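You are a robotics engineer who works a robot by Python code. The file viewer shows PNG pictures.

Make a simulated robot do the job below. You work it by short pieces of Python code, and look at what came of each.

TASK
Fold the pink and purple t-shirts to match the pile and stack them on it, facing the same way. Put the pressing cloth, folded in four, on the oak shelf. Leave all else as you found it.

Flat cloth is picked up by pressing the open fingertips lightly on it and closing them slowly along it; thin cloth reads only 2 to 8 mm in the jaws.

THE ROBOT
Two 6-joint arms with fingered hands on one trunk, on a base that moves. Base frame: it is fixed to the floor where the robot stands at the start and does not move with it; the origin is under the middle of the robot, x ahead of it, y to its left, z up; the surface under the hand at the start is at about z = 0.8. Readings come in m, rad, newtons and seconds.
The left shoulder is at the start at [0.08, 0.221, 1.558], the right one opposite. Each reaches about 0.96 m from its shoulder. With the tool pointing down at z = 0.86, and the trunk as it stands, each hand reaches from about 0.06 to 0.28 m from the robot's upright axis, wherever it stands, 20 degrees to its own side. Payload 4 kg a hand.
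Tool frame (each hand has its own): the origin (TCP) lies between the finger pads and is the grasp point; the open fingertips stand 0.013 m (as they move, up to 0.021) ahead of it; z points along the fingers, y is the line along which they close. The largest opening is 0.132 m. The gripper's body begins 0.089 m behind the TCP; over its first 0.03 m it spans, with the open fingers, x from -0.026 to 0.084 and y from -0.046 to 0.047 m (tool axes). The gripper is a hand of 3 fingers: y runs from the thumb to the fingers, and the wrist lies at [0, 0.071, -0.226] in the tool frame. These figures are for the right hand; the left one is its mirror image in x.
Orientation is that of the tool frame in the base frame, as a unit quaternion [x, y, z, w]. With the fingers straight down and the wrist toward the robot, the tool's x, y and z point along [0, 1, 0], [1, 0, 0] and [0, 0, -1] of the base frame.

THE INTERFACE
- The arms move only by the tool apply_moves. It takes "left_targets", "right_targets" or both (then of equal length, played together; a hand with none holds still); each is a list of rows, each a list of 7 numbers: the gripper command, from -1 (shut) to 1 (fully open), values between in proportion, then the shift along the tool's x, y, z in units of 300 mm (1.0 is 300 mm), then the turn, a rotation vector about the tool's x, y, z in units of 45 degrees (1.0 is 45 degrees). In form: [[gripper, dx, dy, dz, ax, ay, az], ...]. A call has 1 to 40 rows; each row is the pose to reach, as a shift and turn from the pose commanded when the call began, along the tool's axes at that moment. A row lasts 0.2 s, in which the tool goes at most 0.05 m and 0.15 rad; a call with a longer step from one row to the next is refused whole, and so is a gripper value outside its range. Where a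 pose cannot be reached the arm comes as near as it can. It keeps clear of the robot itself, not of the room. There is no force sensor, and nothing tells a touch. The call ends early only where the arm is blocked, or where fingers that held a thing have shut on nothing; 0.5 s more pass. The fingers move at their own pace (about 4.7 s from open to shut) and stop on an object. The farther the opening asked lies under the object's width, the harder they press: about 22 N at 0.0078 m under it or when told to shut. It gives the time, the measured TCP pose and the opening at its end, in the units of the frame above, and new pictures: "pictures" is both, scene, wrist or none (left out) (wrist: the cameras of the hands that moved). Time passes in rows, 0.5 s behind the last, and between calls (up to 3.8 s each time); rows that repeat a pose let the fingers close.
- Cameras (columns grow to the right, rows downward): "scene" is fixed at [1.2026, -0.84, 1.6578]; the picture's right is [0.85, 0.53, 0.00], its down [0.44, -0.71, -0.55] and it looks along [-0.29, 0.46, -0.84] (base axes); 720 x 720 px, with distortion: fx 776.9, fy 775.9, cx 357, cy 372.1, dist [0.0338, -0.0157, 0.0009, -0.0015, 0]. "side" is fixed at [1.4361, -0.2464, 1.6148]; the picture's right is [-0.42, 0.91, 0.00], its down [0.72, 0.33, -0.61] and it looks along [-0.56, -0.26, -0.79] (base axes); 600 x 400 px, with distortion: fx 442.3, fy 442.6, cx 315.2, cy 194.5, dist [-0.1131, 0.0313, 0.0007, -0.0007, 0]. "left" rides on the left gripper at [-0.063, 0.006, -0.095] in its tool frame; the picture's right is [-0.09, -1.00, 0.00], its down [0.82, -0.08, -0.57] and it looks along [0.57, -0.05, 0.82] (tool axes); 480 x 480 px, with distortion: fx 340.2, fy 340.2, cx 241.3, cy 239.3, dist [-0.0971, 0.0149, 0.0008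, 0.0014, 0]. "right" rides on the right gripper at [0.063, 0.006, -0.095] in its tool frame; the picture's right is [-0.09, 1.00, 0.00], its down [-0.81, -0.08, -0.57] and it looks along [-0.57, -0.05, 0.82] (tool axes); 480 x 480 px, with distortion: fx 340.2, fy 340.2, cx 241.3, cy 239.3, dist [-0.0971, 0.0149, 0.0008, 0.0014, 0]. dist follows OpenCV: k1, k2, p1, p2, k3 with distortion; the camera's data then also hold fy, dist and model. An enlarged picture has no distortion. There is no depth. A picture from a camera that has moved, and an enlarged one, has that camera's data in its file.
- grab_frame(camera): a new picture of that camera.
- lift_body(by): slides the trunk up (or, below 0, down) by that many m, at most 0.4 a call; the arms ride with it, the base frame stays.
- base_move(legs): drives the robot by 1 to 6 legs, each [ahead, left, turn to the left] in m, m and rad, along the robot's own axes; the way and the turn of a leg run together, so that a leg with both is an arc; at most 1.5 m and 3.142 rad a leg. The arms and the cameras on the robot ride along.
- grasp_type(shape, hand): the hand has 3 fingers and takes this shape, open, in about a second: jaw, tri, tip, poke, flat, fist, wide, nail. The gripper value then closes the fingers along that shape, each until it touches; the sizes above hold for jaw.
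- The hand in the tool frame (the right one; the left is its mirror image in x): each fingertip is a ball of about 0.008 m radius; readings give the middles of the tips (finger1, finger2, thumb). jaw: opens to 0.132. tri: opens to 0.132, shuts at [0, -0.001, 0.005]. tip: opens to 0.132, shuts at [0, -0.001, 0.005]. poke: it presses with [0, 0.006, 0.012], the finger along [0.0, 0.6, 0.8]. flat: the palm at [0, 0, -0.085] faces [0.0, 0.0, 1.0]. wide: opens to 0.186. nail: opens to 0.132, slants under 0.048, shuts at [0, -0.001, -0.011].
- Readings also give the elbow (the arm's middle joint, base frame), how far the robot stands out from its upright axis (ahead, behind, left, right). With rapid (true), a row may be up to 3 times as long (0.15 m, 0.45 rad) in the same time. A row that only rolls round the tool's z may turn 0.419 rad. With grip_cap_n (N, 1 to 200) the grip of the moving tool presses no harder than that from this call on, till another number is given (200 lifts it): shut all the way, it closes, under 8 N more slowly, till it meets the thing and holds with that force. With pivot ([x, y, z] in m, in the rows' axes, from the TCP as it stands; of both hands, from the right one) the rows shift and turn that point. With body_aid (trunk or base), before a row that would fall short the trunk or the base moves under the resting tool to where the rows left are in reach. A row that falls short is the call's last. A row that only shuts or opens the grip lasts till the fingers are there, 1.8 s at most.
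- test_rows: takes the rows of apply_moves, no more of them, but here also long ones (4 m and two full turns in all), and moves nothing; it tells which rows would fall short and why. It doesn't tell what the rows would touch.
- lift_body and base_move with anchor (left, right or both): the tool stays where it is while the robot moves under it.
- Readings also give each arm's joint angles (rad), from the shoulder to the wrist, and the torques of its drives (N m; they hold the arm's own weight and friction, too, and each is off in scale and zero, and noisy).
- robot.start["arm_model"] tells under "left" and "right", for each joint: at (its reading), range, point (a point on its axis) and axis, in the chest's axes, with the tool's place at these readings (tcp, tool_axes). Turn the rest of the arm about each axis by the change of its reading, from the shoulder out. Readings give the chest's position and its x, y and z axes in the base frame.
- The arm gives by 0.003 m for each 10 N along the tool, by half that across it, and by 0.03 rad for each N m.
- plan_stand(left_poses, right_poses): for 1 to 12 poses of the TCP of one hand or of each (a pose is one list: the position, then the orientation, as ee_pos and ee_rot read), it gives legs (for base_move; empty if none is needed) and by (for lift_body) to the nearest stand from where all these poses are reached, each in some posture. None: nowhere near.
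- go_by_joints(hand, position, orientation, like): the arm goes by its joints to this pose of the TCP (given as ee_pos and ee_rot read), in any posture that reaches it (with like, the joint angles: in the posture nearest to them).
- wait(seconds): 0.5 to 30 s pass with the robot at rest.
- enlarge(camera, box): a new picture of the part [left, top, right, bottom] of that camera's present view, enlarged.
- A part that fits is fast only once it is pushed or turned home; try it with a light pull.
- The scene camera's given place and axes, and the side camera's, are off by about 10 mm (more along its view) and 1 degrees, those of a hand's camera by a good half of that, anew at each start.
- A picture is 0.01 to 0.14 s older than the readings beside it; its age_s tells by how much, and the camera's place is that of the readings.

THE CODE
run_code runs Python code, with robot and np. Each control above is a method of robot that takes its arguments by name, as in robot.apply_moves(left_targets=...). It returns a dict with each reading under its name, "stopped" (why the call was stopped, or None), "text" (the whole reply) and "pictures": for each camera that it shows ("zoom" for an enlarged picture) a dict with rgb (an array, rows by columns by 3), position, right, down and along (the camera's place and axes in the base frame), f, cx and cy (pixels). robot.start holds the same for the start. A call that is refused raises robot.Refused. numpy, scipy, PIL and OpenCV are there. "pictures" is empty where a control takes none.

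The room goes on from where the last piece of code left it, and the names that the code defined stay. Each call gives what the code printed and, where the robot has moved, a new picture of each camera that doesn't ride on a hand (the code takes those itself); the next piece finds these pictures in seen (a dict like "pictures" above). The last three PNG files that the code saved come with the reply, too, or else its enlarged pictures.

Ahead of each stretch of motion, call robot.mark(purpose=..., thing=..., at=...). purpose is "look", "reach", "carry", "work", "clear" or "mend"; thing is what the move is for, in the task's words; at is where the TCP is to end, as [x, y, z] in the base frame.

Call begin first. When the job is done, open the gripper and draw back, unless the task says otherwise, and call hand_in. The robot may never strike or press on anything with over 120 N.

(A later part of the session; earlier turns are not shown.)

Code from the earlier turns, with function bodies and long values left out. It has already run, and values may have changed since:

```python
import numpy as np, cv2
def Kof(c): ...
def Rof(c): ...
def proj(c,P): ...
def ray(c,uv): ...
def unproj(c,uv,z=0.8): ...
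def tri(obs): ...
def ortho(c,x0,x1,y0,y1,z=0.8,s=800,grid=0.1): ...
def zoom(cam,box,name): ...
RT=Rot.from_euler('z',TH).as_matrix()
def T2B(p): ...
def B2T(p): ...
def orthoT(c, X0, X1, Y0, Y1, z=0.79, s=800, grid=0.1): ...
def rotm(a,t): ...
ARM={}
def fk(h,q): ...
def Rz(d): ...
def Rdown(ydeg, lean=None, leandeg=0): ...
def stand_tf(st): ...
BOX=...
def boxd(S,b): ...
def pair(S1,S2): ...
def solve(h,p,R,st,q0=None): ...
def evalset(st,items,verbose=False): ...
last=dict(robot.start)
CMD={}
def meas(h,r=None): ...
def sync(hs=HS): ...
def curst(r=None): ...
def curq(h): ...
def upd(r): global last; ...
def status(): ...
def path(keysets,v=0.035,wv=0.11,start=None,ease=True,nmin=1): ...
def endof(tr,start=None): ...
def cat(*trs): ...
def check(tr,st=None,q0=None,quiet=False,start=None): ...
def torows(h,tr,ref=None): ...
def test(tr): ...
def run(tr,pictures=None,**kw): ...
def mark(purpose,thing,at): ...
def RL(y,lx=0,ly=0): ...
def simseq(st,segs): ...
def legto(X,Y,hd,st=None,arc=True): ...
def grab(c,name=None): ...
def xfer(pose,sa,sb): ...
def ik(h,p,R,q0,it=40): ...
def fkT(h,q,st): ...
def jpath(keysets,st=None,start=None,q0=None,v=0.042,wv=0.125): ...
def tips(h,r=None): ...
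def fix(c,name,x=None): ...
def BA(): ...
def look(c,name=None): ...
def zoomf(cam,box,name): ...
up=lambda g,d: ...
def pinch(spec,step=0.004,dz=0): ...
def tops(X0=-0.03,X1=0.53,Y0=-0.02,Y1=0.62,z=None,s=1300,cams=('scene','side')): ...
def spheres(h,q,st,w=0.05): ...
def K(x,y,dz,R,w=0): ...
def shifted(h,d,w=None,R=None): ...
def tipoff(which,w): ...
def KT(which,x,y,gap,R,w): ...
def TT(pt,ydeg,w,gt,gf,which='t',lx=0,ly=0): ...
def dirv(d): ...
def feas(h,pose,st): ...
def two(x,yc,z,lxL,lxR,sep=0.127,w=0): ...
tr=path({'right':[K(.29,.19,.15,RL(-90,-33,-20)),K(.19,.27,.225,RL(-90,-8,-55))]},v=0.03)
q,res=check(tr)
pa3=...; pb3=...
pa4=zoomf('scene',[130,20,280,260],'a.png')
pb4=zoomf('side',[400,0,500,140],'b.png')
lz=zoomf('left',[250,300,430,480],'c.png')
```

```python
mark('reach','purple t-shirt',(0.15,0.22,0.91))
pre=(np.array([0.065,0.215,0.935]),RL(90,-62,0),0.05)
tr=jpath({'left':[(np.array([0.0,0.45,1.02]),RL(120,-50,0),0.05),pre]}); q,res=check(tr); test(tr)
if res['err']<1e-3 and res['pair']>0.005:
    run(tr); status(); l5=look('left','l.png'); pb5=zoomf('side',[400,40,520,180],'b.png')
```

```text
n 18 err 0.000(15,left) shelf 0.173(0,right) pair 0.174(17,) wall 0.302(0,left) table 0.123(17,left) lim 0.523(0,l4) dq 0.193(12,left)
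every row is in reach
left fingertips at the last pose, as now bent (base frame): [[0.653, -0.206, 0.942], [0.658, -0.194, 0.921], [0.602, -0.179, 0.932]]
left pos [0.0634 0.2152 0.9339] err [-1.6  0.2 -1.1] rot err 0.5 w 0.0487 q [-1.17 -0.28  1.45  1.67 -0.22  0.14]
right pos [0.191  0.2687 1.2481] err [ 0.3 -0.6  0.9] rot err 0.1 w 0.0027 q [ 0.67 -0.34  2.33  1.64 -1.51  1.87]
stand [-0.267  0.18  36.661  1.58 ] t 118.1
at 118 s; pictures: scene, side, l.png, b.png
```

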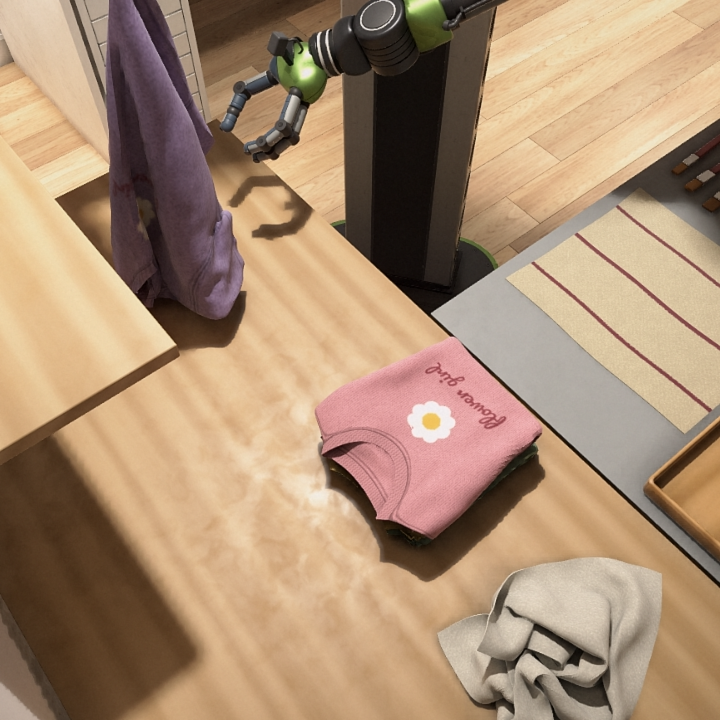

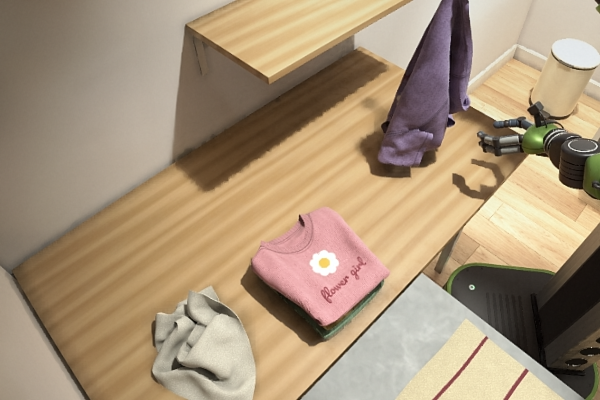

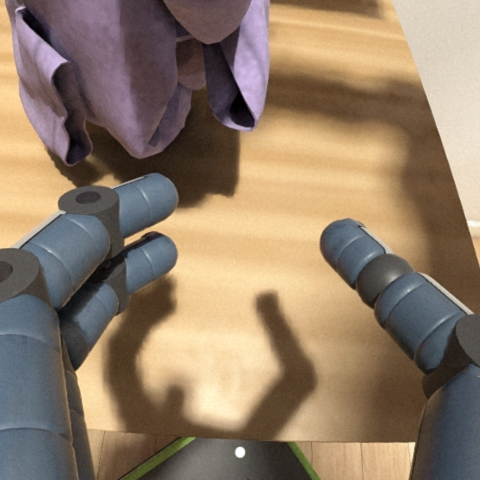

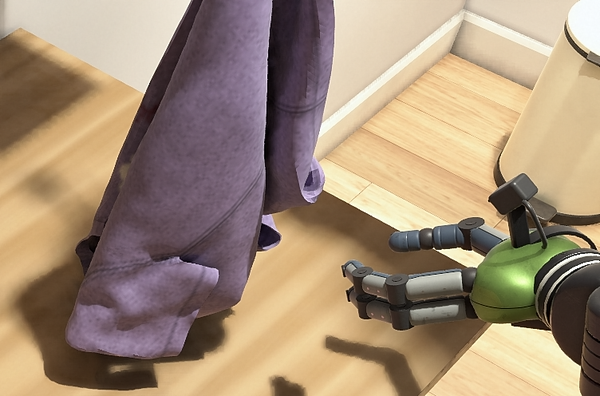

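```python
lz=zoomf('left',[110,0,310,200],'a.png'); pb5=zoomf('side',[430,85,480,140],'b.png')
p,e=tri([(l5,(247,130)),(pb4,(303,355))]); print(B2T(p),e)
```

```text
[0.1544 0.2157 0.8951] [np.float64(0.00016030008218515806), np.float64(0.0001603000821849213)]
at 118 s; pictures: a.png, b.png
```

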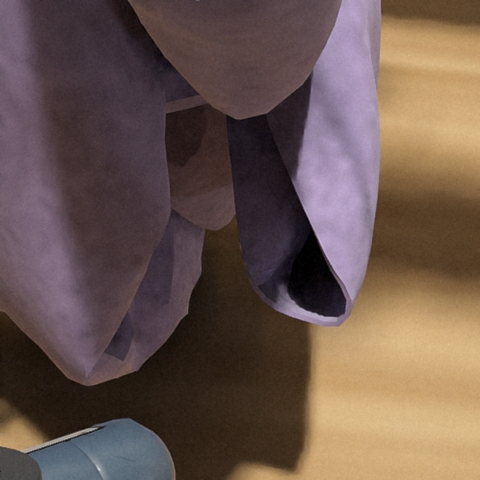

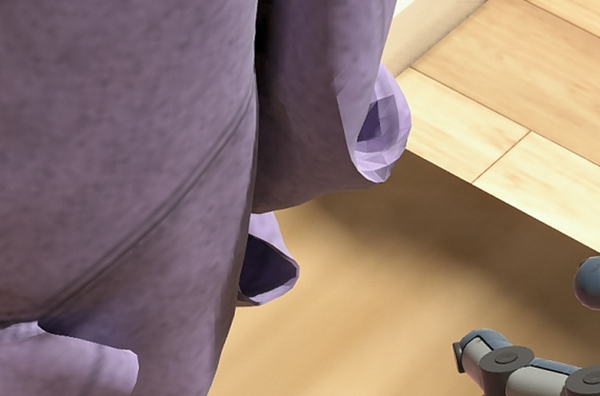

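```python
def onX(c,uv,X):
    v=ray(c,uv)@RT; o=B2T(c['position']); return o+v*((X-o[0])/v[:,0])[:,None]
print(onX(lz,[(232,150),(240,260),(270,305),(340,322),(350,300),(300,215),(270,120),(378,150)],0.156))
for R in (RL(90,-70,0),RL(88,-66,-10),Rz(8)@RL(90,-68,0)):
    g=(np.array([0.175,0.222,0.909]),R,0.05)
    tr=path({'left':[(g[0]+[-0.05,-0.004,0.006],R,0.05),g]},v=0.018); q,res=check(tr); print(q['left'].round(2), g[0]+R@np.array([-0.063,0.006,-0.095]))
```

```text
[[0.156  0.2397 0.9379]
 [0.156  0.2383 0.9104]
 [0.156  0.2309 0.8973]
 [0.156  0.2127 0.8938]
 [0.156  0.2111 0.9014]
 [0.156  0.225  0.9243]
 [0.156  0.2322 0.945 ]
 [0.156  0.2103 0.9412]]
n 9 err 0.000(8,left) shelf 0.173(0,right) pair 0.176(0,) wall 0.358(0,right) table 0.092(8,left) lim 0.536(4,l3) dq 0.216(2,left)
[-1.    0.05  0.93  2.26 -0.47 -0.61] [0.1073 0.228  1.0007]
n 9 err 0.000(4,left) shelf 0.173(0,right) pair 0.165(4,) wall 0.358(0,right) table 0.096(8,left) lim 0.689(2,l0) dq 0.216(4,left)
[-1.09  0.04  1.03  2.01 -0.17 -0.38] [0.1141 0.207  1.0044]
n 9 err 0.002(4,left) shelf 0.173(0,right) pair 0.170(8,) wall 0.358(0,right) table 0.093(8,left) lim 0.000(4,l3) dq 0.372(2,left)
[-1.09  0.05  0.95  2.66 -0.3  -0.89] [0.1103 0.219  1.003 ]
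at 118 s; pictures: none, as the robot has not moved
```

```python
R=RL(90,-70,0); g=(np.array([0.173,0.223,0.908]),R,0.05)
tr=path({'left':[(g[0]+[-0.05,-0.003,0.006],R,0.05),g]},v=0.016); q,res=check(tr); run(tr); status(); l5=look('left','l.png'); pb5=zoomf('side',[420,75,520,165],'b.png')
```

```text
n 10 err 0.000(9,left) shelf 0.173(0,right) pair 0.176(0,) wall 0.358(0,right) table 0.091(9,left) lim 0.549(5,l3) dq 0.201(2,left)
left pos [0.1715 0.2236 0.9066] err [-1.5  0.6 -1.4] rot err 0.6 w 0.0487 q [-1.    0.04  0.95  2.22 -0.46 -0.57]
right pos [0.1914 0.2686 1.2479] err [ 0.7 -0.8  0.7] rot err 0.1 w 0.0027 q [ 0.67 -0.34  2.33  1.64 -1.51  1.87]
stand [-0.267  0.18  36.661  1.58 ] t 120.8
at 121 s; pictures: scene, side, l.png, b.png
```

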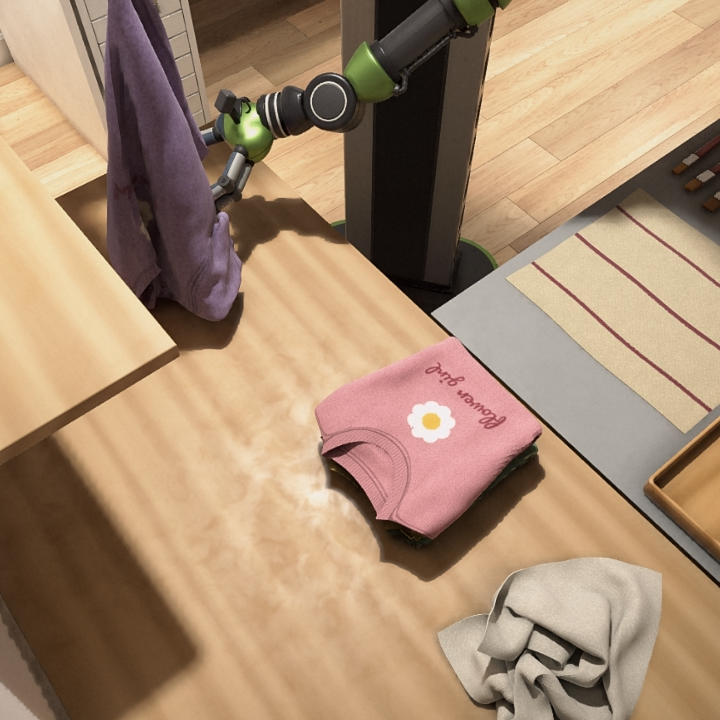

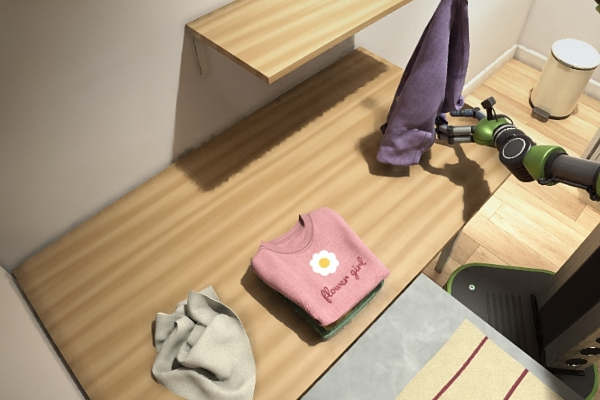

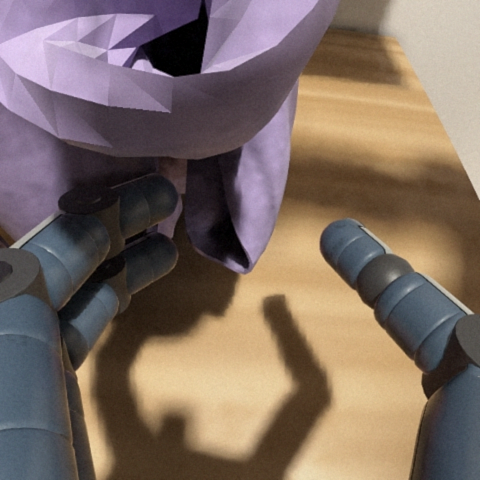

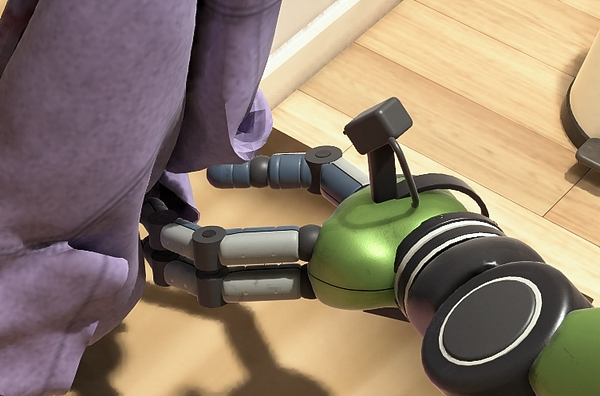

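```python
p,e=tri([(l5,(247,272)),(pb5,(197,220))]); p=B2T(p); print(p,e); P,R=meas('left'); print(R.T@(p-P))
p,e=tri([(l5,(228,170)),(pb5,(165,180))]); p=B2T(p); print(p,e, R.T@(p-P))
print(proj(pb5,T2B(tips('left'))),proj(l5,T2B(tips('left'))))
```

```text
[0.1662 0.2233 0.8966] [np.float64(0.00047955067577686933), np.float64(0.0004795506757768516)]
[ 0.0113 -0.0004 -0.0014]
[0.188  0.2335 0.9216] [np.float64(0.001588803211951235), np.float64(0.0015888032119513835)] [-0.0198  0.0099  0.0103]
[[148.7784 210.5384]
 [153.3091 249.8467]
 [221.9457 173.2362]] [[159.7363 196.5539]
 [156.0081 254.8942]
 [344.2302 244.8819]]
at 121 s; pictures: none, as the robot has not moved
```

```python
p,R,w=CMD['left']
rows=[(p+np.array([0.021,-0.001,-0.004])*min(1,k/4),R,max(0,0.05-0.005*k)) for k in range(1,11)]; rows+=[rows[-1]]*2
run({'left':rows},grip_cap_n=18); status(); l5=look('left','l.png'); pb5=zoomf('side',[400,75,500,165],'b.png'); print(last['left_fingertips'])
```

```text
left pos [0.1921 0.2223 0.9024] err [-1.9  0.3 -1.6] rot err 0.6 w 0.0053 q [-0.98  0.11  0.84  2.24 -0.49 -0.61]
right pos [0.1916 0.2684 1.2478] err [ 1.  -0.9  0.6] rot err 0.2 w 0.0027 q [ 0.67 -0.34  2.33  1.64 -1.51  1.87]
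stand [-0.267  0.18  36.661  1.58 ] t 125.9
[[-0.0118, 0.0054, 0.0029], [0.0121, 0.0057, 0.0031], [0.0002, -0.0044, 0.0008]]
at 126 s; pictures: scene, side, l.png, b.png
```

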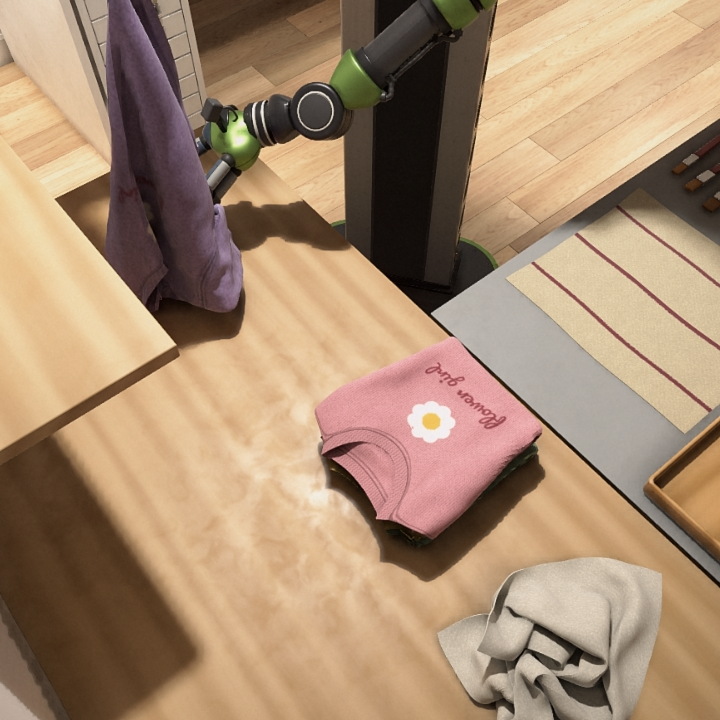

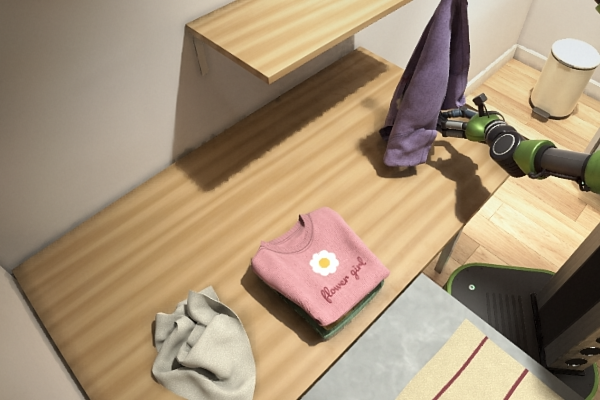

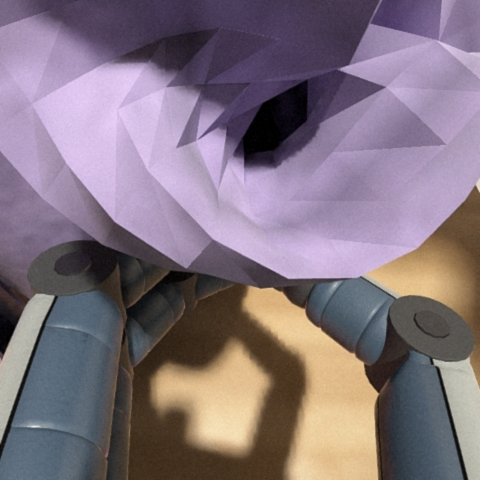

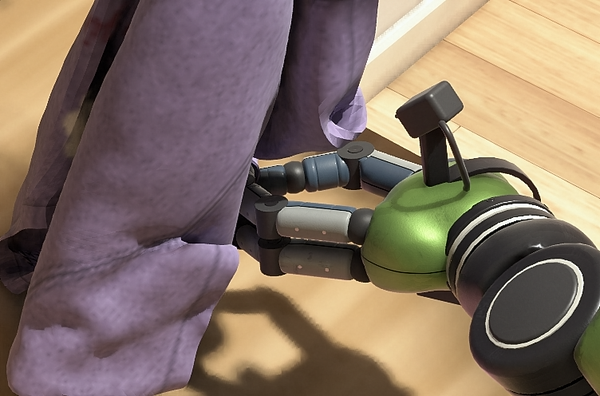

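```python
def margin(h,q): return np.minimum(q-ARM[h]['rng'][:,0],ARM[h]['rng'][:,1]-q).min()
def scan(h,P,ys,lxs,lys,st=None,top=6):
    st=st or curst(); out=[]
    for y in ys:
        for lx in lxs:
            for ly in lys:
                if np.hypot(lx,ly)>85: continue
                q,e=solve(h,np.array(P),RL(y,lx,ly),st)
                if e<1e-3: out.append((round(min(margin(h,q),abs(q[4])),2),round(boxd(spheres(h,q,st,0),BOX['shelf']),3),y,lx,ly,q.round(1).tolist()))
    out.sort(key=lambda a:-min(a[0],0.6)-min(a[1],0.03)*15)
    for o in out[:top]: print(h[0],P,[float(x) for x in o[:5]],o[5])
scan('left',(-0.02,0.42,1.24),(90,120,150),(-60,-30,0),(-30,0,30,60))
scan('right',(0.29,0.42,1.24),(-90,-110),(-60,-40,-20),(-50,-30,0),top=4)
scan('left',(-0.02,0.27,1.05),(90,120),(-60,-30,0),(-30,0,30),top=4)
scan('right',(0.29,0.27,1.05),(-90,-110),(-60,-40,-20),(-50,-30,0),top=4)
scan('left',(0.02,0.09,0.83),(90,120),(-30,0),(-30,0,20),top=3)
scan('right',(0.33,0.09,0.83),(-90,-110),(-30,-10),(-30,0),top=3)
```

```text
l (-0.02, 0.42, 1.24) [0.54, 0.384, 150.0, -60.0, 60.0] [0.2, -0.4, 2.0, 2.2, -1.5, 1.8]
l (-0.02, 0.42, 1.24) [0.42, 0.379, 150.0, -30.0, 60.0] [0.2, -0.3, 2.1, 1.8, -1.5, 2.4]
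l (-0.02, 0.42, 1.24) [0.28, 0.382, 120.0, -60.0, 30.0] [0.2, -0.5, 2.3, 1.8, -1.7, 1.3]
l (-0.02, 0.42, 1.24) [0.25, 0.384, 150.0, -60.0, 30.0] [0.2, -0.6, 2.3, 1.8, -1.3, 1.6]
l (-0.02, 0.42, 1.24) [0.24, 0.381, 120.0, -60.0, 60.0] [0.2, -0.3, 2.0, 2.2, -1.8, 1.4]
l (-0.02, 0.42, 1.24) [0.23, 0.372, 120.0, -30.0, 60.0] [0.2, -0.2, 2.0, 2.0, -1.8, 2.0]
r (0.29, 0.42, 1.24) [0.53, 0.103, -90.0, -60.0, -50.0] [-0.0, -0.3, 2.0, 1.7, -0.5, 0.7]
r (0.29, 0.42, 1.24) [0.49, 0.105, -90.0, -20.0, -50.0] [0.2, -0.1, 2.1, 1.3, -1.0, 1.8]
r (0.29, 0.42, 1.24) [0.46, 0.108, -90.0, -40.0, -50.0] [0.1, -0.2, 2.1, 1.4, -0.8, 1.4]
r (0.29, 0.42, 1.24) [0.46, 0.107, -110.0, -40.0, -50.0] [0.0, -0.2, 2.1, 1.4, -0.5, 1.6]
l (-0.02, 0.27, 1.05) [0.61, 0.304, 120.0, 0.0, 30.0] [-0.5, -0.3, 2.0, 1.1, -1.4, 2.1]
l (-0.02, 0.27, 1.05) [0.59, 0.37, 90.0, -60.0, 30.0] [-0.5, -0.6, 1.8, 1.6, -1.2, 0.3]
l (-0.02, 0.27, 1.05) [0.58, 0.352, 90.0, -30.0, 30.0] [-0.5, -0.4, 2.0, 1.3, -1.4, 1.1]
l (-0.02, 0.27, 1.05) [0.57, 0.373, 120.0, -60.0, 30.0] [-0.6, -0.6, 1.8, 2.1, -1.0, 0.4]
r (0.29, 0.27, 1.05) [0.77, 0.077, -90.0, -60.0, -50.0] [0.5, -0.3, 1.5, 2.0, -1.2, 0.2]
r (0.29, 0.27, 1.05) [0.73, 0.077, -90.0, -60.0, -30.0] [0.3, -0.4, 1.8, 1.8, -0.8, 0.3]
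r (0.29, 0.27, 1.05) [0.71, 0.054, -90.0, -40.0, -50.0] [0.6, -0.3, 1.6, 1.8, -1.3, 0.7]
r (0.29, 0.27, 1.05) [0.68, 0.065, -90.0, -40.0, -30.0] [0.4, -0.4, 1.9, 1.4, -1.0, 1.0]
l (0.02, 0.09, 0.83) [0.62, 0.293, 90.0, 0.0, 0.0] [-1.2, 0.3, 0.9, 0.8, -0.9, 1.7]
l (0.02, 0.09, 0.83) [0.78, 0.301, 90.0, 0.0, 20.0] [-1.1, 0.2, 0.8, 1.3, -1.0, 1.3]
l (0.02, 0.09, 0.83) [0.58, 0.32, 120.0, 0.0, 20.0] [-1.2, 0.1, 1.0, 1.3, -0.6, 1.7]
r (0.33, 0.09, 0.83) [0.97, 0.113, -90.0, -30.0, 0.0] [0.7, -0.1, 1.2, 1.0, -1.0, 0.8]
r (0.33, 0.09, 0.83) [0.78, 0.036, -90.0, -10.0, 0.0] [0.7, 0.1, 1.2, 0.8, -1.2, 1.1]
r (0.33, 0.09, 0.83) [0.62, 0.158, -110.0, -30.0, -30.0] [1.1, 0.1, 0.7, 1.5, -1.4, 0.5]
at 126 s; pictures: none, as the robot has not moved
```

```python
mark('work','purple t-shirt',(-0.02,0.38,1.23))
def P3(x,y,z,R,w=0): return (np.array([x,y,z],float),R,w)
tr=path({'left':[P3(.14,.195,.93,RL(90,-68,4)),P3(.06,.195,1.01,RL(95,-62,15))],'right':[P3(.2,.275,1.243,RL(-90,-12,-55)),P3(.235,.30,1.24,RL(-90,-22,-52))]},v=0.025); q,res=check(tr)
if res['err']<1e-3: run(tr); status(); l5=look('left','l.png'); pb5=zoomf('side',[370,0,560,190],'b.png')
```

```text
n 10 err 0.000(2,right) shelf 0.140(9,right) pair 0.140(9,) wall 0.338(9,right) table 0.089(0,left) lim 0.248(0,r2) dq 0.144(4,left)
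left pos [0.0573 0.1955 1.009 ] err [-2.7  0.5 -1. ] rot err 0.5 w 0.0053 q [-1.07 -0.36  1.67  1.73 -0.47  0.28]
right pos [0.2347 0.2991 1.2412] err [-0.3 -0.9  1.2] rot err 0.3 w 0.0027 q [ 0.51 -0.32  2.29  1.54 -1.29  1.64]
stand [-0.267  0.18  36.661  1.58 ] t 128.3
at 129 s; pictures: scene, side, l.png, b.png
```

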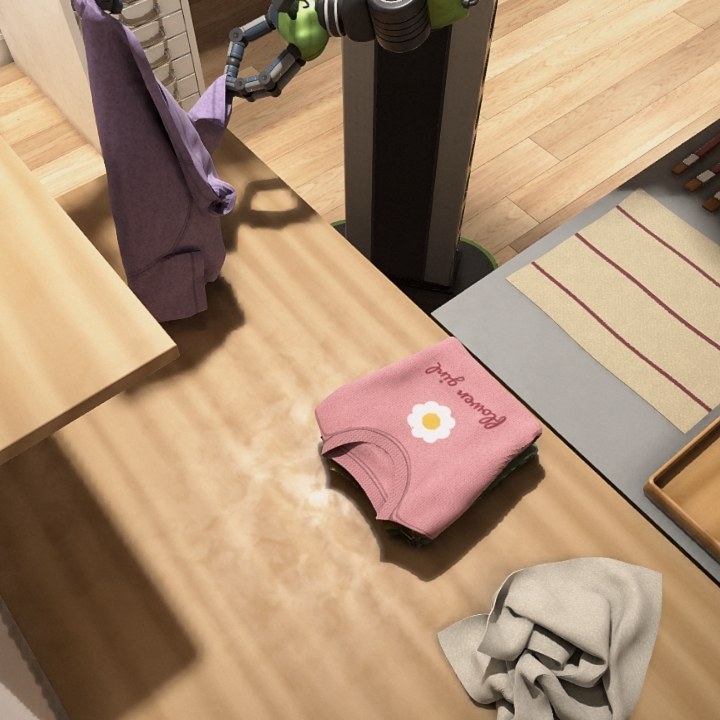

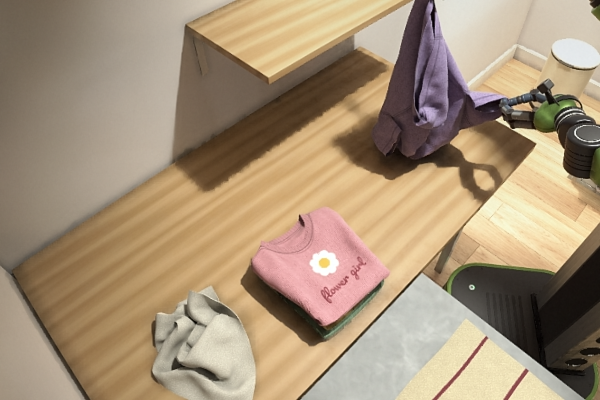

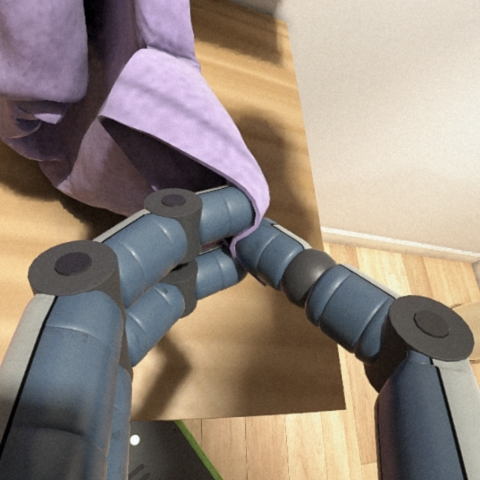

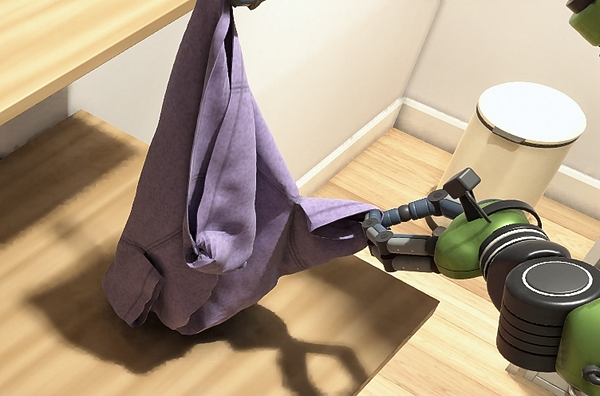

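```python
scan('left',(0.18,0.42,1.38),(90,120,150),(-75,-60,-40),(-20,10,40),top=6)
scan('left',(0.04,0.33,1.16),(90,120),(-60,-40),(10,40),top=3)
scan('left',(0.03,0.55,1.25),(90,130,170),(-60,-30,0),(0,30,60),top=4)
scan('right',(0.03,0.03,1.25),(-90,-130,-170),(-60,-30,0),(0,-30,-60),top=4)
```

```text
l (0.18, 0.42, 1.38) [0.54, 0.283, 90.0, -75.0, 40.0] [-0.2, 0.1, 2.0, 1.8, -1.5, 1.0]
l (0.18, 0.42, 1.38) [0.52, 0.281, 120.0, -75.0, 40.0] [-0.2, 0.0, 2.0, 1.9, -1.1, 1.3]
l (0.18, 0.42, 1.38) [0.51, 0.293, 120.0, -40.0, 40.0] [-0.2, 0.3, 2.1, 1.5, -1.4, 2.1]
l (0.18, 0.42, 1.38) [0.47, 0.288, 120.0, -60.0, 40.0] [-0.2, 0.1, 2.1, 1.7, -1.2, 1.7]
l (0.18, 0.42, 1.38) [0.46, 0.281, 150.0, -75.0, 40.0] [-0.3, -0.1, 2.1, 2.0, -0.8, 1.6]
l (0.18, 0.42, 1.38) [0.45, 0.288, 90.0, -60.0, 40.0] [-0.2, 0.2, 2.0, 1.7, -1.6, 1.3]
l (0.04, 0.33, 1.16) [0.61, 0.308, 120.0, -60.0, 40.0] [-0.3, -0.4, 2.0, 1.9, -1.3, 1.0]
l (0.04, 0.33, 1.16) [0.5, 0.311, 120.0, -40.0, 40.0] [-0.2, -0.4, 2.1, 1.6, -1.3, 1.5]
l (0.04, 0.33, 1.16) [0.43, 0.306, 90.0, -60.0, 40.0] [-0.2, -0.4, 2.0, 1.7, -1.6, 0.7]
l (0.03, 0.55, 1.25) [0.68, 0.341, 170.0, -60.0, 60.0] [0.4, -0.1, 1.8, 2.0, -1.3, 2.3]
l (0.03, 0.55, 1.25) [0.42, 0.34, 170.0, -60.0, 30.0] [0.4, -0.3, 2.1, 1.8, -1.2, 2.1]
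l (0.03, 0.55, 1.25) [0.36, 0.338, 130.0, -60.0, 30.0] [0.4, -0.1, 2.0, 1.9, -1.7, 1.5]
l (0.03, 0.55, 1.25) [0.33, 0.338, 170.0, -30.0, 30.0] [0.3, -0.0, 2.2, 1.2, -1.5, 2.7]
at 129 s; pictures: none, as the robot has not moved
```

```python
mark('mend','purple t-shirt',(0.18,0.42,1.38))
tr=path({'left':[P3(.03,.31,1.14,RL(112,-58,35)),P3(.10,.42,1.30,RL(120,-56,40)),P3(.18,.42,1.38,RL(120,-55,40))],'right':[P3(.25,.25,1.215,RL(-90,-25,-50)),P3(.24,.24,1.16,RL(-90,-25,-48)),P3(.22,.27,1.11,RL(-90,-25,-45))]},v=0.035); q,res=check(tr)
e=endof(tr)
t2=path({'right':[P3(.22,.265,1.11,RL(-90,-25,-45),0.035)],'left':[e['left']]},start=e,ease=False,nmin=7)
t3=path({'right':[P3(.2,.14,1.08,RL(-90,-25,-45),0.045)],'left':[e['left']]},start=endof(t2))
tr=cat(tr,t2,t3); q,res=check(tr)
if res['err']<1e-3 and res['pair']>0.005 and res['shelf']>0.01:
    run(tr); status(); pa5=zoomf('scene',[60,0,400,460],'a.png'); pb5=zoomf('side',[290,0,500,220],'b.png'); r5=look('right','r.png')
```

```text
n 17 err 0.000(6,right) shelf 0.102(11,right) pair 0.141(0,) wall 0.329(4,right) table 0.190(0,left) lim 0.281(0,r2) dq 0.166(3,left)
n 30 err 0.000(6,right) shelf 0.102(11,right) pair 0.141(0,) wall 0.329(4,right) table 0.190(0,left) lim 0.099(29,r4) dq 0.166(3,left)
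left pos [0.1808 0.4196 1.3787] err [ 0.8 -0.4 -1.3] rot err 0.1 w 0.0048 q [-0.17  0.16  2.1   1.65 -1.26  1.82]
right pos [0.2137 0.2252 1.1012] err [13.7 85.2 21.2] rot err 0.5 w 0.038 q [ 0.79 -0.45  2.03  1.54 -1.53  1.2 ]
stand [-0.267  0.18  36.661  1.58 ] t 136.0
at 137 s; pictures: scene, side, a.png, b.png, r.png
```

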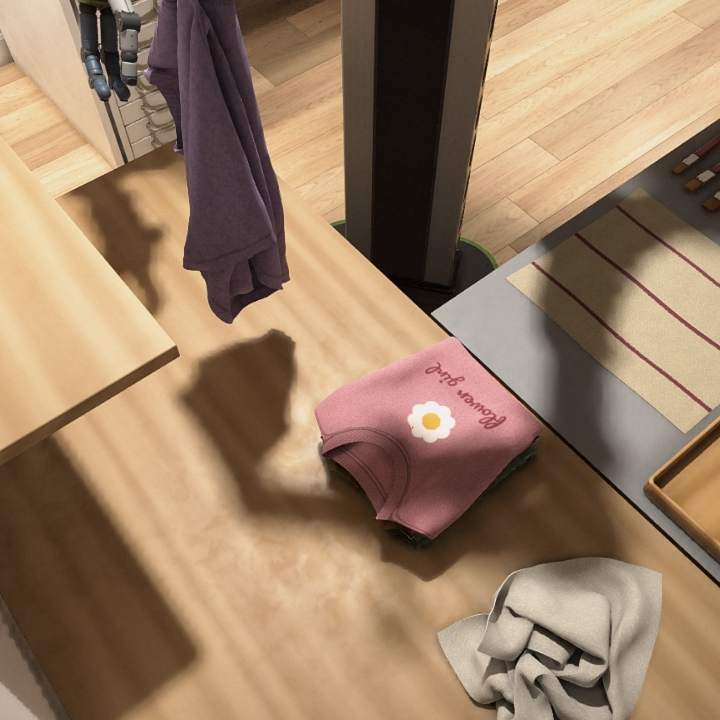

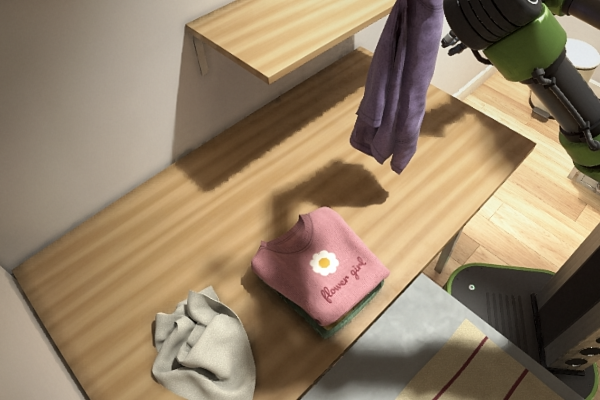

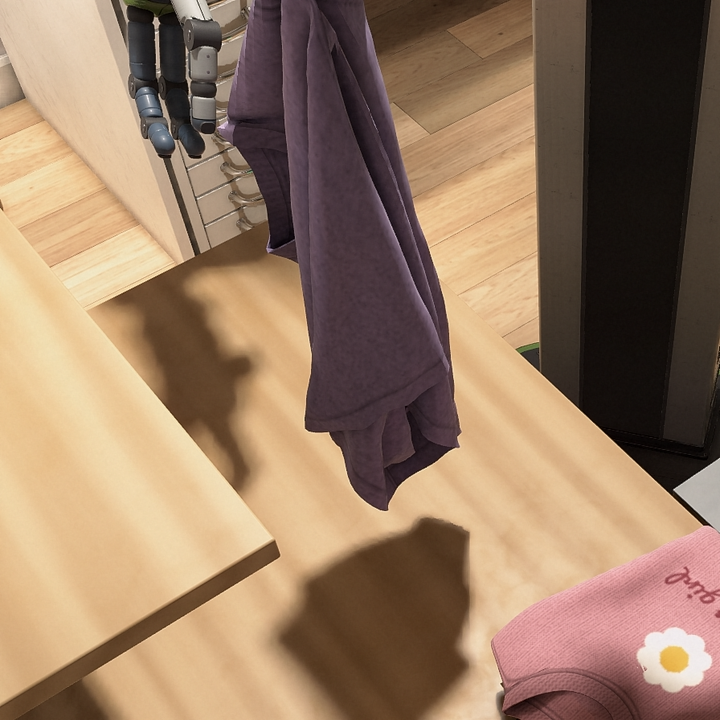

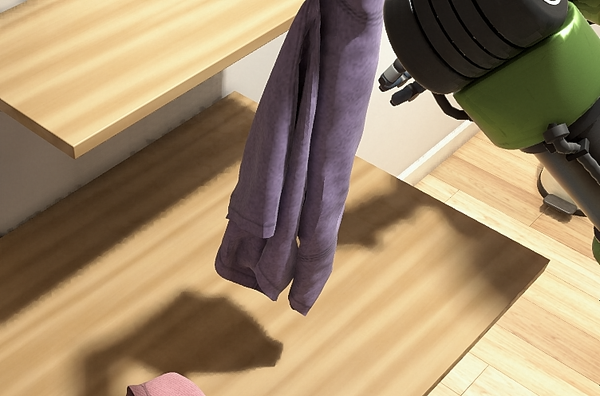

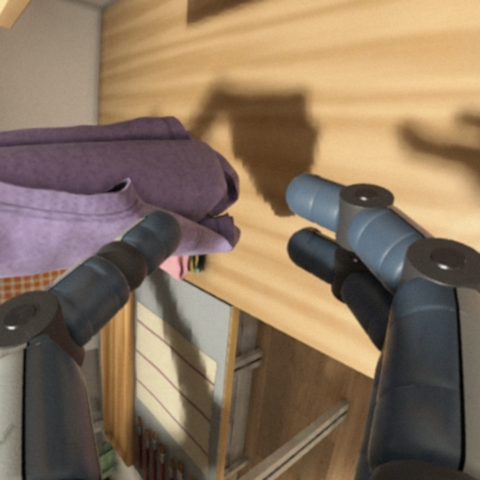

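```python
print(last['text'][:900])
pa6=zoomf('scene',[170,200,310,340],'a.png'); pb6=zoomf('side',[330,90,440,185],'b.png'); rz=zoomf('right',[120,100,290,290],'c.png')
```

```text
clock: 136.0
left_ee_pos: [0.7825, -0.3664, 1.3787]
left_ee_rot: [0.534, 0.635, -0.537, -0.154]
left_grip_width: 0.0048
left_shape: jaw
left_fingertips: [[-0.0127, 0.0061, 0.0027], [0.0121, 0.0057, 0.0031], [0.0002, -0.0044, 0.0008]]
left_joint angles: [-0.169, 0.162, 0.0, 2.098, 1.653, -1.258, 1.82]
left_joint torques: [-1.45, 11.54, 0.82, 8.95, 0.81, 0.91, -0.06]
left_elbow: [0.957, 0.028, 1.217]
right_ee_pos: [0.5885, -0.3308, 1.1012]
right_ee_rot: [-0.515, 0.737, -0.435, 0.048]
right_grip_width: 0.038
right_shape: jaw
right_fingertips: [[0.0123, 0.0268, 0.0061], [-0.0128, 0.0287, 0.005], [0.0, -0.0284, 0.0038]]
right_joint angles: [0.787, -0.45, 0.0, 2.032, 1.541, -1.529, 1.196]
right_joint torques: [-0.16, 1.18, 0.09, 6.61, 0.68, 0.1, -0.09]
right_elbow: [0.583, 0.112, 1.226]
right hand out of reach, approached as far as the arm can: row 27 (row 27: the arm would meet the robot's bo
at 140 s; pictures: a.png, b.png, c.png
```

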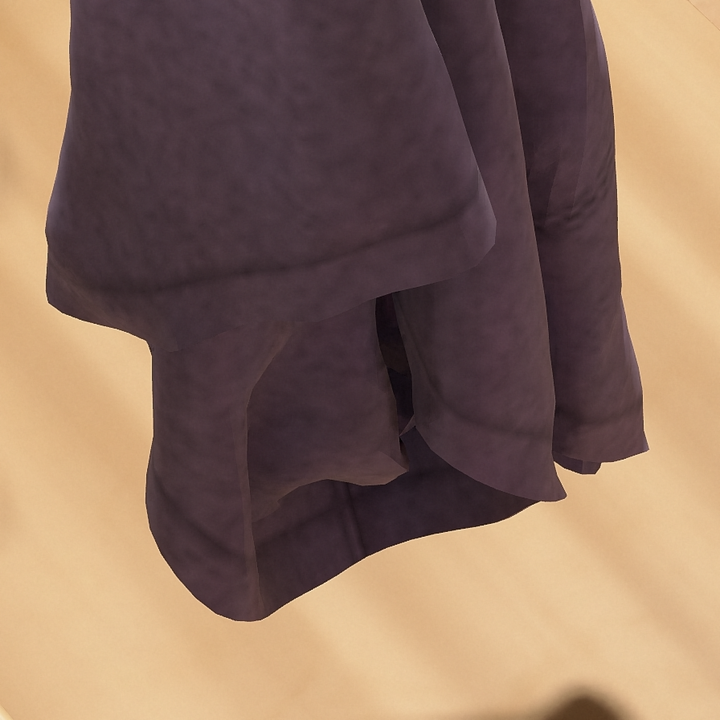

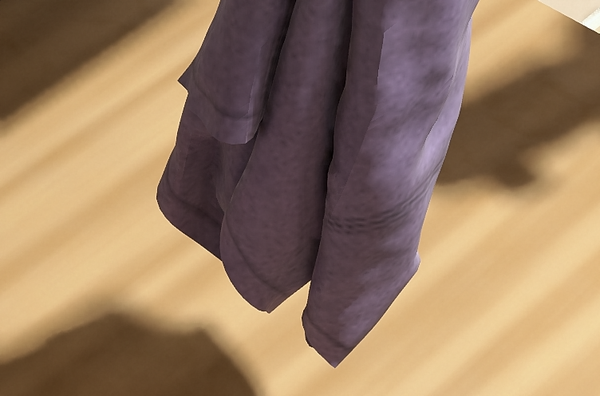

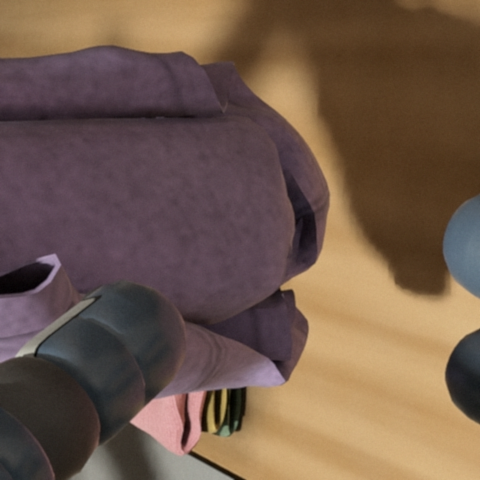

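```python
print(last['text'][860:1400])
sync(['right']); CMD['right']=(*CMD['right'][:2],0.04)
def run(tr,pictures=None,pre=True,**kw):
    n=len(next(iter(tr.values()))); k=int(np.ceil(n/40)); m=int(np.ceil(n/k))
    for i in range(0,n,m):
        a={h+'_targets':torows(h,t[i:i+m]) for h,t in tr.items()}
        if pre and 'rapid' not in kw:
            tx=robot.test_rows(**a)['text']
            if 'every row is in reach' not in tx: raise RuntimeError(tx[:700])
        if pictures and i+m>=n: a['pictures']=pictures
        r=upd(robot.apply_moves(**a,**kw))
        for h,t in tr.items(): CMD[h]=t[min(i+m,n)-1]
        tail=r['text'].split('chest axes')[0].split('right_elbow')[-1]
        if r.get('stopped') or 'out of reach' in r['text']: print(r['text'][800:1500]); raise RuntimeError('stopped')
    return r
def epi(c1,uv,c2):
    v=ray(c1,uv)[0]; zs=np.array([0.82,0.86,0.90,0.94,0.98]); P=c1['position']+v*((zs-c1['position'][2])/v[2])[:,None]; return [(z,tuple(u.round())) for z,u in zip(zs,proj(c2,P))]
for a in [(335,367),(305,315),(420,260)]:
    print(a,'scene',[(float(z),int(u[0]),int(u[1])) for z,u in epi(pb6,a,pa6)]); print('   right',[(float(z),int(u[0]),int(u[1])) for z,u in epi(pb6,a,rz)])
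```

```text
ow 27: the arm would meet the robot's body; short by 0.023 m and 0.0 rad)
left joints allow a turn about the tool's z of: [1.222, -0.873]
right joints allow a turn about the tool's z of: [0.0, -1.222]
trunk travel left (down, up): [-0.833, 0.007]
robot x, y, heading: [0.7107, 0.1364, -1.28]
stands out: [0.56, 0.29, 0.3, 0.43]
chest position: [0.7107, 0.1363, 1.5804]
chest axes: [[0.2872, -0.9579, -0.0014], [0.9579, 0.2872, 0.0002], [0.0002, -0.0014, 1.0]]
(335, 367) scene [(0.82, 429, 565), (0.86, 536, 510), (0.9, 652, 450), (0.94, 779, 385), (0.98, 916, 314)]
   right [(0.82, 493, 289), (0.86, 395, 315), (0.9, 296, 341), (0.94, 196, 368), (0.98, 95, 395)]
(305, 315) scene [(0.82, 268, 592), (0.86, 378, 536), (0.9, 497, 475), (0.94, 626, 409), (0.98, 767, 338)]
   right [(0.82, 535, 220), (0.86, 430, 251), (0.9, 325, 281), (0.94, 219, 312), (0.98, 112, 343)]
(420, 260) scene [(0.82, 164, 362), (0.86, 271, 311), (0.9, 386, 256), (0.94, 512, 196), (0.98, 650, 130)]
   right [(0.82, 693, 291), (0.86, 565, 322), (0.9, 439, 352), (0.94, 313, 383), (0.98, 188, 413)]
at 140 s; pictures: none, as the robot has not moved
```

```python
for nm,o in [('tip',[(pb6,(335,367)),(pa6,(648,450)),(rz,(303,345))]),('under',[(pb6,(305,315)),(rz,(290,292))]),('top',[(pb6,(420,260)),(rz,(285,385))]),('neck',[(pa5,(268,250)),(rz,(55,255))])]:
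    p,e=tri(o); print(nm,B2T(p),np.round(e,4))
scan('right',(0.135,0.385,0.95),(-20,-45,-70,-150,180),(-30,0,20),(-70,-50,-30),top=14)
pb7=zoomf('side',[370,60,450,180],'b.png')
```

```text
tip [0.1509 0.45   0.8977] [0.0013 0.0001 0.0014]
under [0.1788 0.4451 0.9133] [0.0001 0.0001]
top [0.1448 0.403  0.9486] [0.0009 0.0009]
neck [0.2195 0.3468 1.0799] [0.0091 0.0091]
r (0.135, 0.385, 0.95) [0.72, 0.214, -20.0, -30.0, -70.0] [0.1, -0.3, 1.3, 1.5, -1.3, -0.4]
r (0.135, 0.385, 0.95) [0.8, 0.212, -20.0, -30.0, -50.0] [-0.0, -0.4, 1.6, 1.1, -1.1, 0.2]
r (0.135, 0.385, 0.95) [0.79, 0.217, -20.0, -30.0, -30.0] [-0.2, -0.3, 1.8, 0.7, -1.1, 0.8]
r (0.135, 0.385, 0.95) [0.63, 0.221, -45.0, -30.0, -70.0] [0.1, -0.2, 1.2, 1.8, -1.4, -0.2]
r (0.135, 0.385, 0.95) [0.79, 0.218, -45.0, -30.0, -50.0] [-0.0, -0.4, 1.5, 1.5, -1.0, 0.3]
r (0.135, 0.385, 0.95) [0.79, 0.216, -45.0, -30.0, -30.0] [-0.2, -0.4, 1.7, 0.9, -0.8, 0.9]
r (0.135, 0.385, 0.95) [0.61, 0.21, -70.0, -30.0, -70.0] [0.1, -0.2, 1.1, 2.1, -1.4, -0.0]
r (0.135, 0.385, 0.95) [0.78, 0.205, -70.0, -30.0, -50.0] [-0.1, -0.4, 1.5, 1.9, -0.9, 0.3]
r (0.135, 0.385, 0.95) [0.68, 0.156, -70.0, 0.0, -50.0] [0.2, -0.2, 1.4, 1.6, -1.3, 0.9]
r (0.135, 0.385, 0.95) [0.85, 0.149, -70.0, 0.0, -30.0] [0.0, -0.2, 1.6, 1.2, -1.2, 1.4]
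r (0.135, 0.385, 0.95) [0.71, 0.222, -150.0, -30.0, -30.0] [-0.7, -0.4, 1.6, -1.7, -0.7, -1.1]
r (0.135, 0.385, 0.95) [0.8, 0.182, -150.0, 20.0, -70.0] [0.2, -0.2, 1.3, 2.0, -0.8, 2.1]
r (0.135, 0.385, 0.95) [0.77, 0.221, 180.0, -30.0, -50.0] [-0.7, -0.4, 1.5, -1.8, -0.9, -0.3]
r (0.135, 0.385, 0.95) [0.84, 0.218, 180.0, -30.0, -30.0] [-0.8, -0.3, 1.6, -1.4, -1.1, -0.9]
at 140 s; pictures: b.png
```

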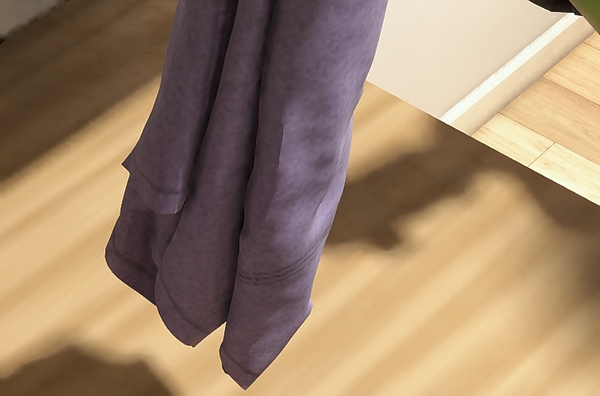

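```python
mark('reach','purple t-shirt',(0.158,0.44,0.918))
Rg=RL(-75,-55,-30)
pre=(np.array([0.158,0.44,0.918])-Rg[:,2]*np.array([0.065,0.065,0.03]),Rg,0.06); print(pre[0],Rg)
tr=path({'right':[P3(.15,.31,1.01,RL(-82,-40,-40),0.05),pre]},v=0.035); q,res=check(tr); print(q['right'].round(2))
if res['err']<1e-3 and res['pair']>0.005:
    run(tr); status(); r6=look('right','r.png'); pb7=zoomf('side',[350,90,480,200],'b.png'); pa7=zoomf('scene',[180,180,360,340],'a.png')
```

```text
[0.1073 0.4124 0.9318] [[ 0.5047  0.3705  0.7798]
 [ 0.0072 -0.905   0.4253]
 [ 0.8633 -0.209  -0.4594]]
n 10 err 0.035(9,right) shelf 0.120(0,right) pair 0.252(0,) wall 0.373(0,right) table 0.112(9,right) lim 0.000(7,r3) dq 0.523(6,right)
[-0.58 -0.35  1.46  2.86 -0.23 -0.79]
at 140 s; pictures: none, as the robot has not moved
```

```python
def RH(head,pitch,side=-1):
    "tool pointing to heading, pitched down; y horizontal to the right (side=-1) or left (+1)"
    z=np.r_[dirv(head)*np.cos(np.radians(pitch)),-np.sin(np.radians(pitch))]; y=np.r_[dirv(head+90*side),0]; return np.c_[np.cross(y,z),y,z]
Rg=RH(66,30); G=np.array([0.148,0.435,0.922])
pre=(G-np.r_[dirv(66)*0.075,-0.015],Rg,0.045)
tr=path({'right':[P3(.16,.30,1.01,RL(-55,-27,-50),0.045),pre]},v=0.035); q,res=check(tr); print(q['right'].round(2))
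if res['err']<1e-3 and res['pair']>0.005:
    run(tr); status(); r6=look('right','r.png'); pb7=zoomf('side',[350,90,480,200],'b.png'); pa7=zoomf('scene',[180,180,360,340],'a.png')
```

```text
n 13 err 0.000(12,right) shelf 0.118(0,right) pair 0.253(0,) wall 0.369(0,right) table 0.126(12,right) lim 0.466(2,r4) dq 0.127(2,right)
[ 0.09 -0.36  1.53  1.27 -1.25  0.05]
Traceback (most recent call last):
  File "code73", line 9, in <module>
    run(tr); status(); r6=look('right','r.png'); pb7=zoomf('side',[350,90,480,200],'b.png'); pa7=zoomf('scene',[180,180,360,340],'a.png')
    ~~~^^^^
  File "code70", line 10, in run
    if 'every row is in reach' not in tx: raise RuntimeError(tx[:700])
                                          ^^^^^^^^^^^^^^^^^^^^^^^^^^^^
RuntimeError: right hand would fall short: row 1, 2, 3, 4, 5, 6, 7, 8, 9, 10, 11, 12, 13 (row 1: the arm would meet the robot's body; short by 0.004 m and 0.017 rad; another posture of the arm reaches the last pose; with body_aid the robot looks for a place from which the rows are in reach)
right fingertips at the last pose, as now bent (base frame): [[0.742, -0.316, 0.943], [0.734, -0.308, 0.923], [0.776, -0.269, 0.934]]
at 140 s; pictures: scene, side
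```

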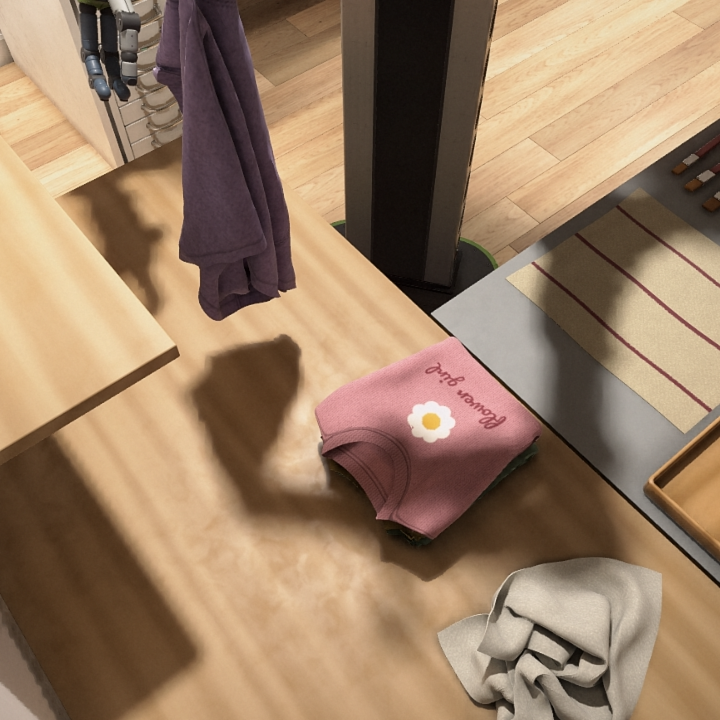

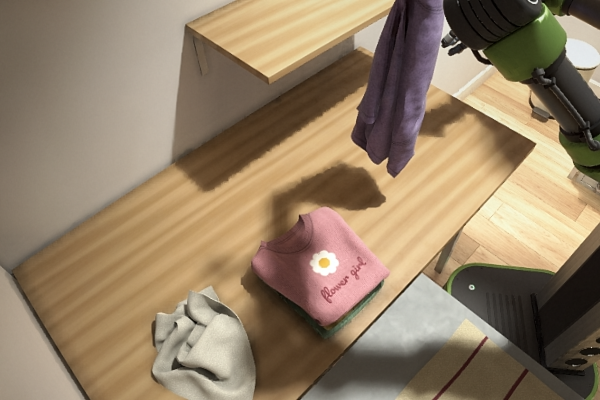

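```python
tr=jpath({'right':[pre]}); q,res=check(tr); print(np.array([t[0] for t in tr['right']])[::2].round(3).tolist())
if res['err']<1e-3 and res['pair']>0.005:
    run(tr); status(); r6=look('right','r.png'); pb7=zoomf('side',[350,90,480,200],'b.png'); pa7=zoomf('scene',[180,180,360,340],'a.png')
```

```text
n 12 err 0.000(11,right) shelf 0.113(1,right) pair 0.253(0,) wall 0.367(0,right) table 0.126(11,right) lim 0.486(0,r4) dq 0.130(2,right)
[[0.214, 0.229, 1.096], [0.211, 0.259, 1.059], [0.198, 0.292, 1.022], [0.177, 0.321, 0.99], [0.15, 0.346, 0.962], [0.122, 0.364, 0.94]]
left pos [0.1807 0.4196 1.3788] err [ 0.7 -0.4 -1.2] rot err 0.1 w 0.0048 q [-0.17  0.16  2.1   1.65 -1.26  1.82]
right pos [0.1172 0.3655 0.9361] err [-0.2 -0.9 -0.9] rot err 0.3 w 0.0428 q [ 0.09 -0.36  1.54  1.26 -1.25  0.05]
stand [-0.267  0.18  36.661  1.58 ] t 143.0
at 143 s; pictures: scene, side, r.png, b.png, a.png
```

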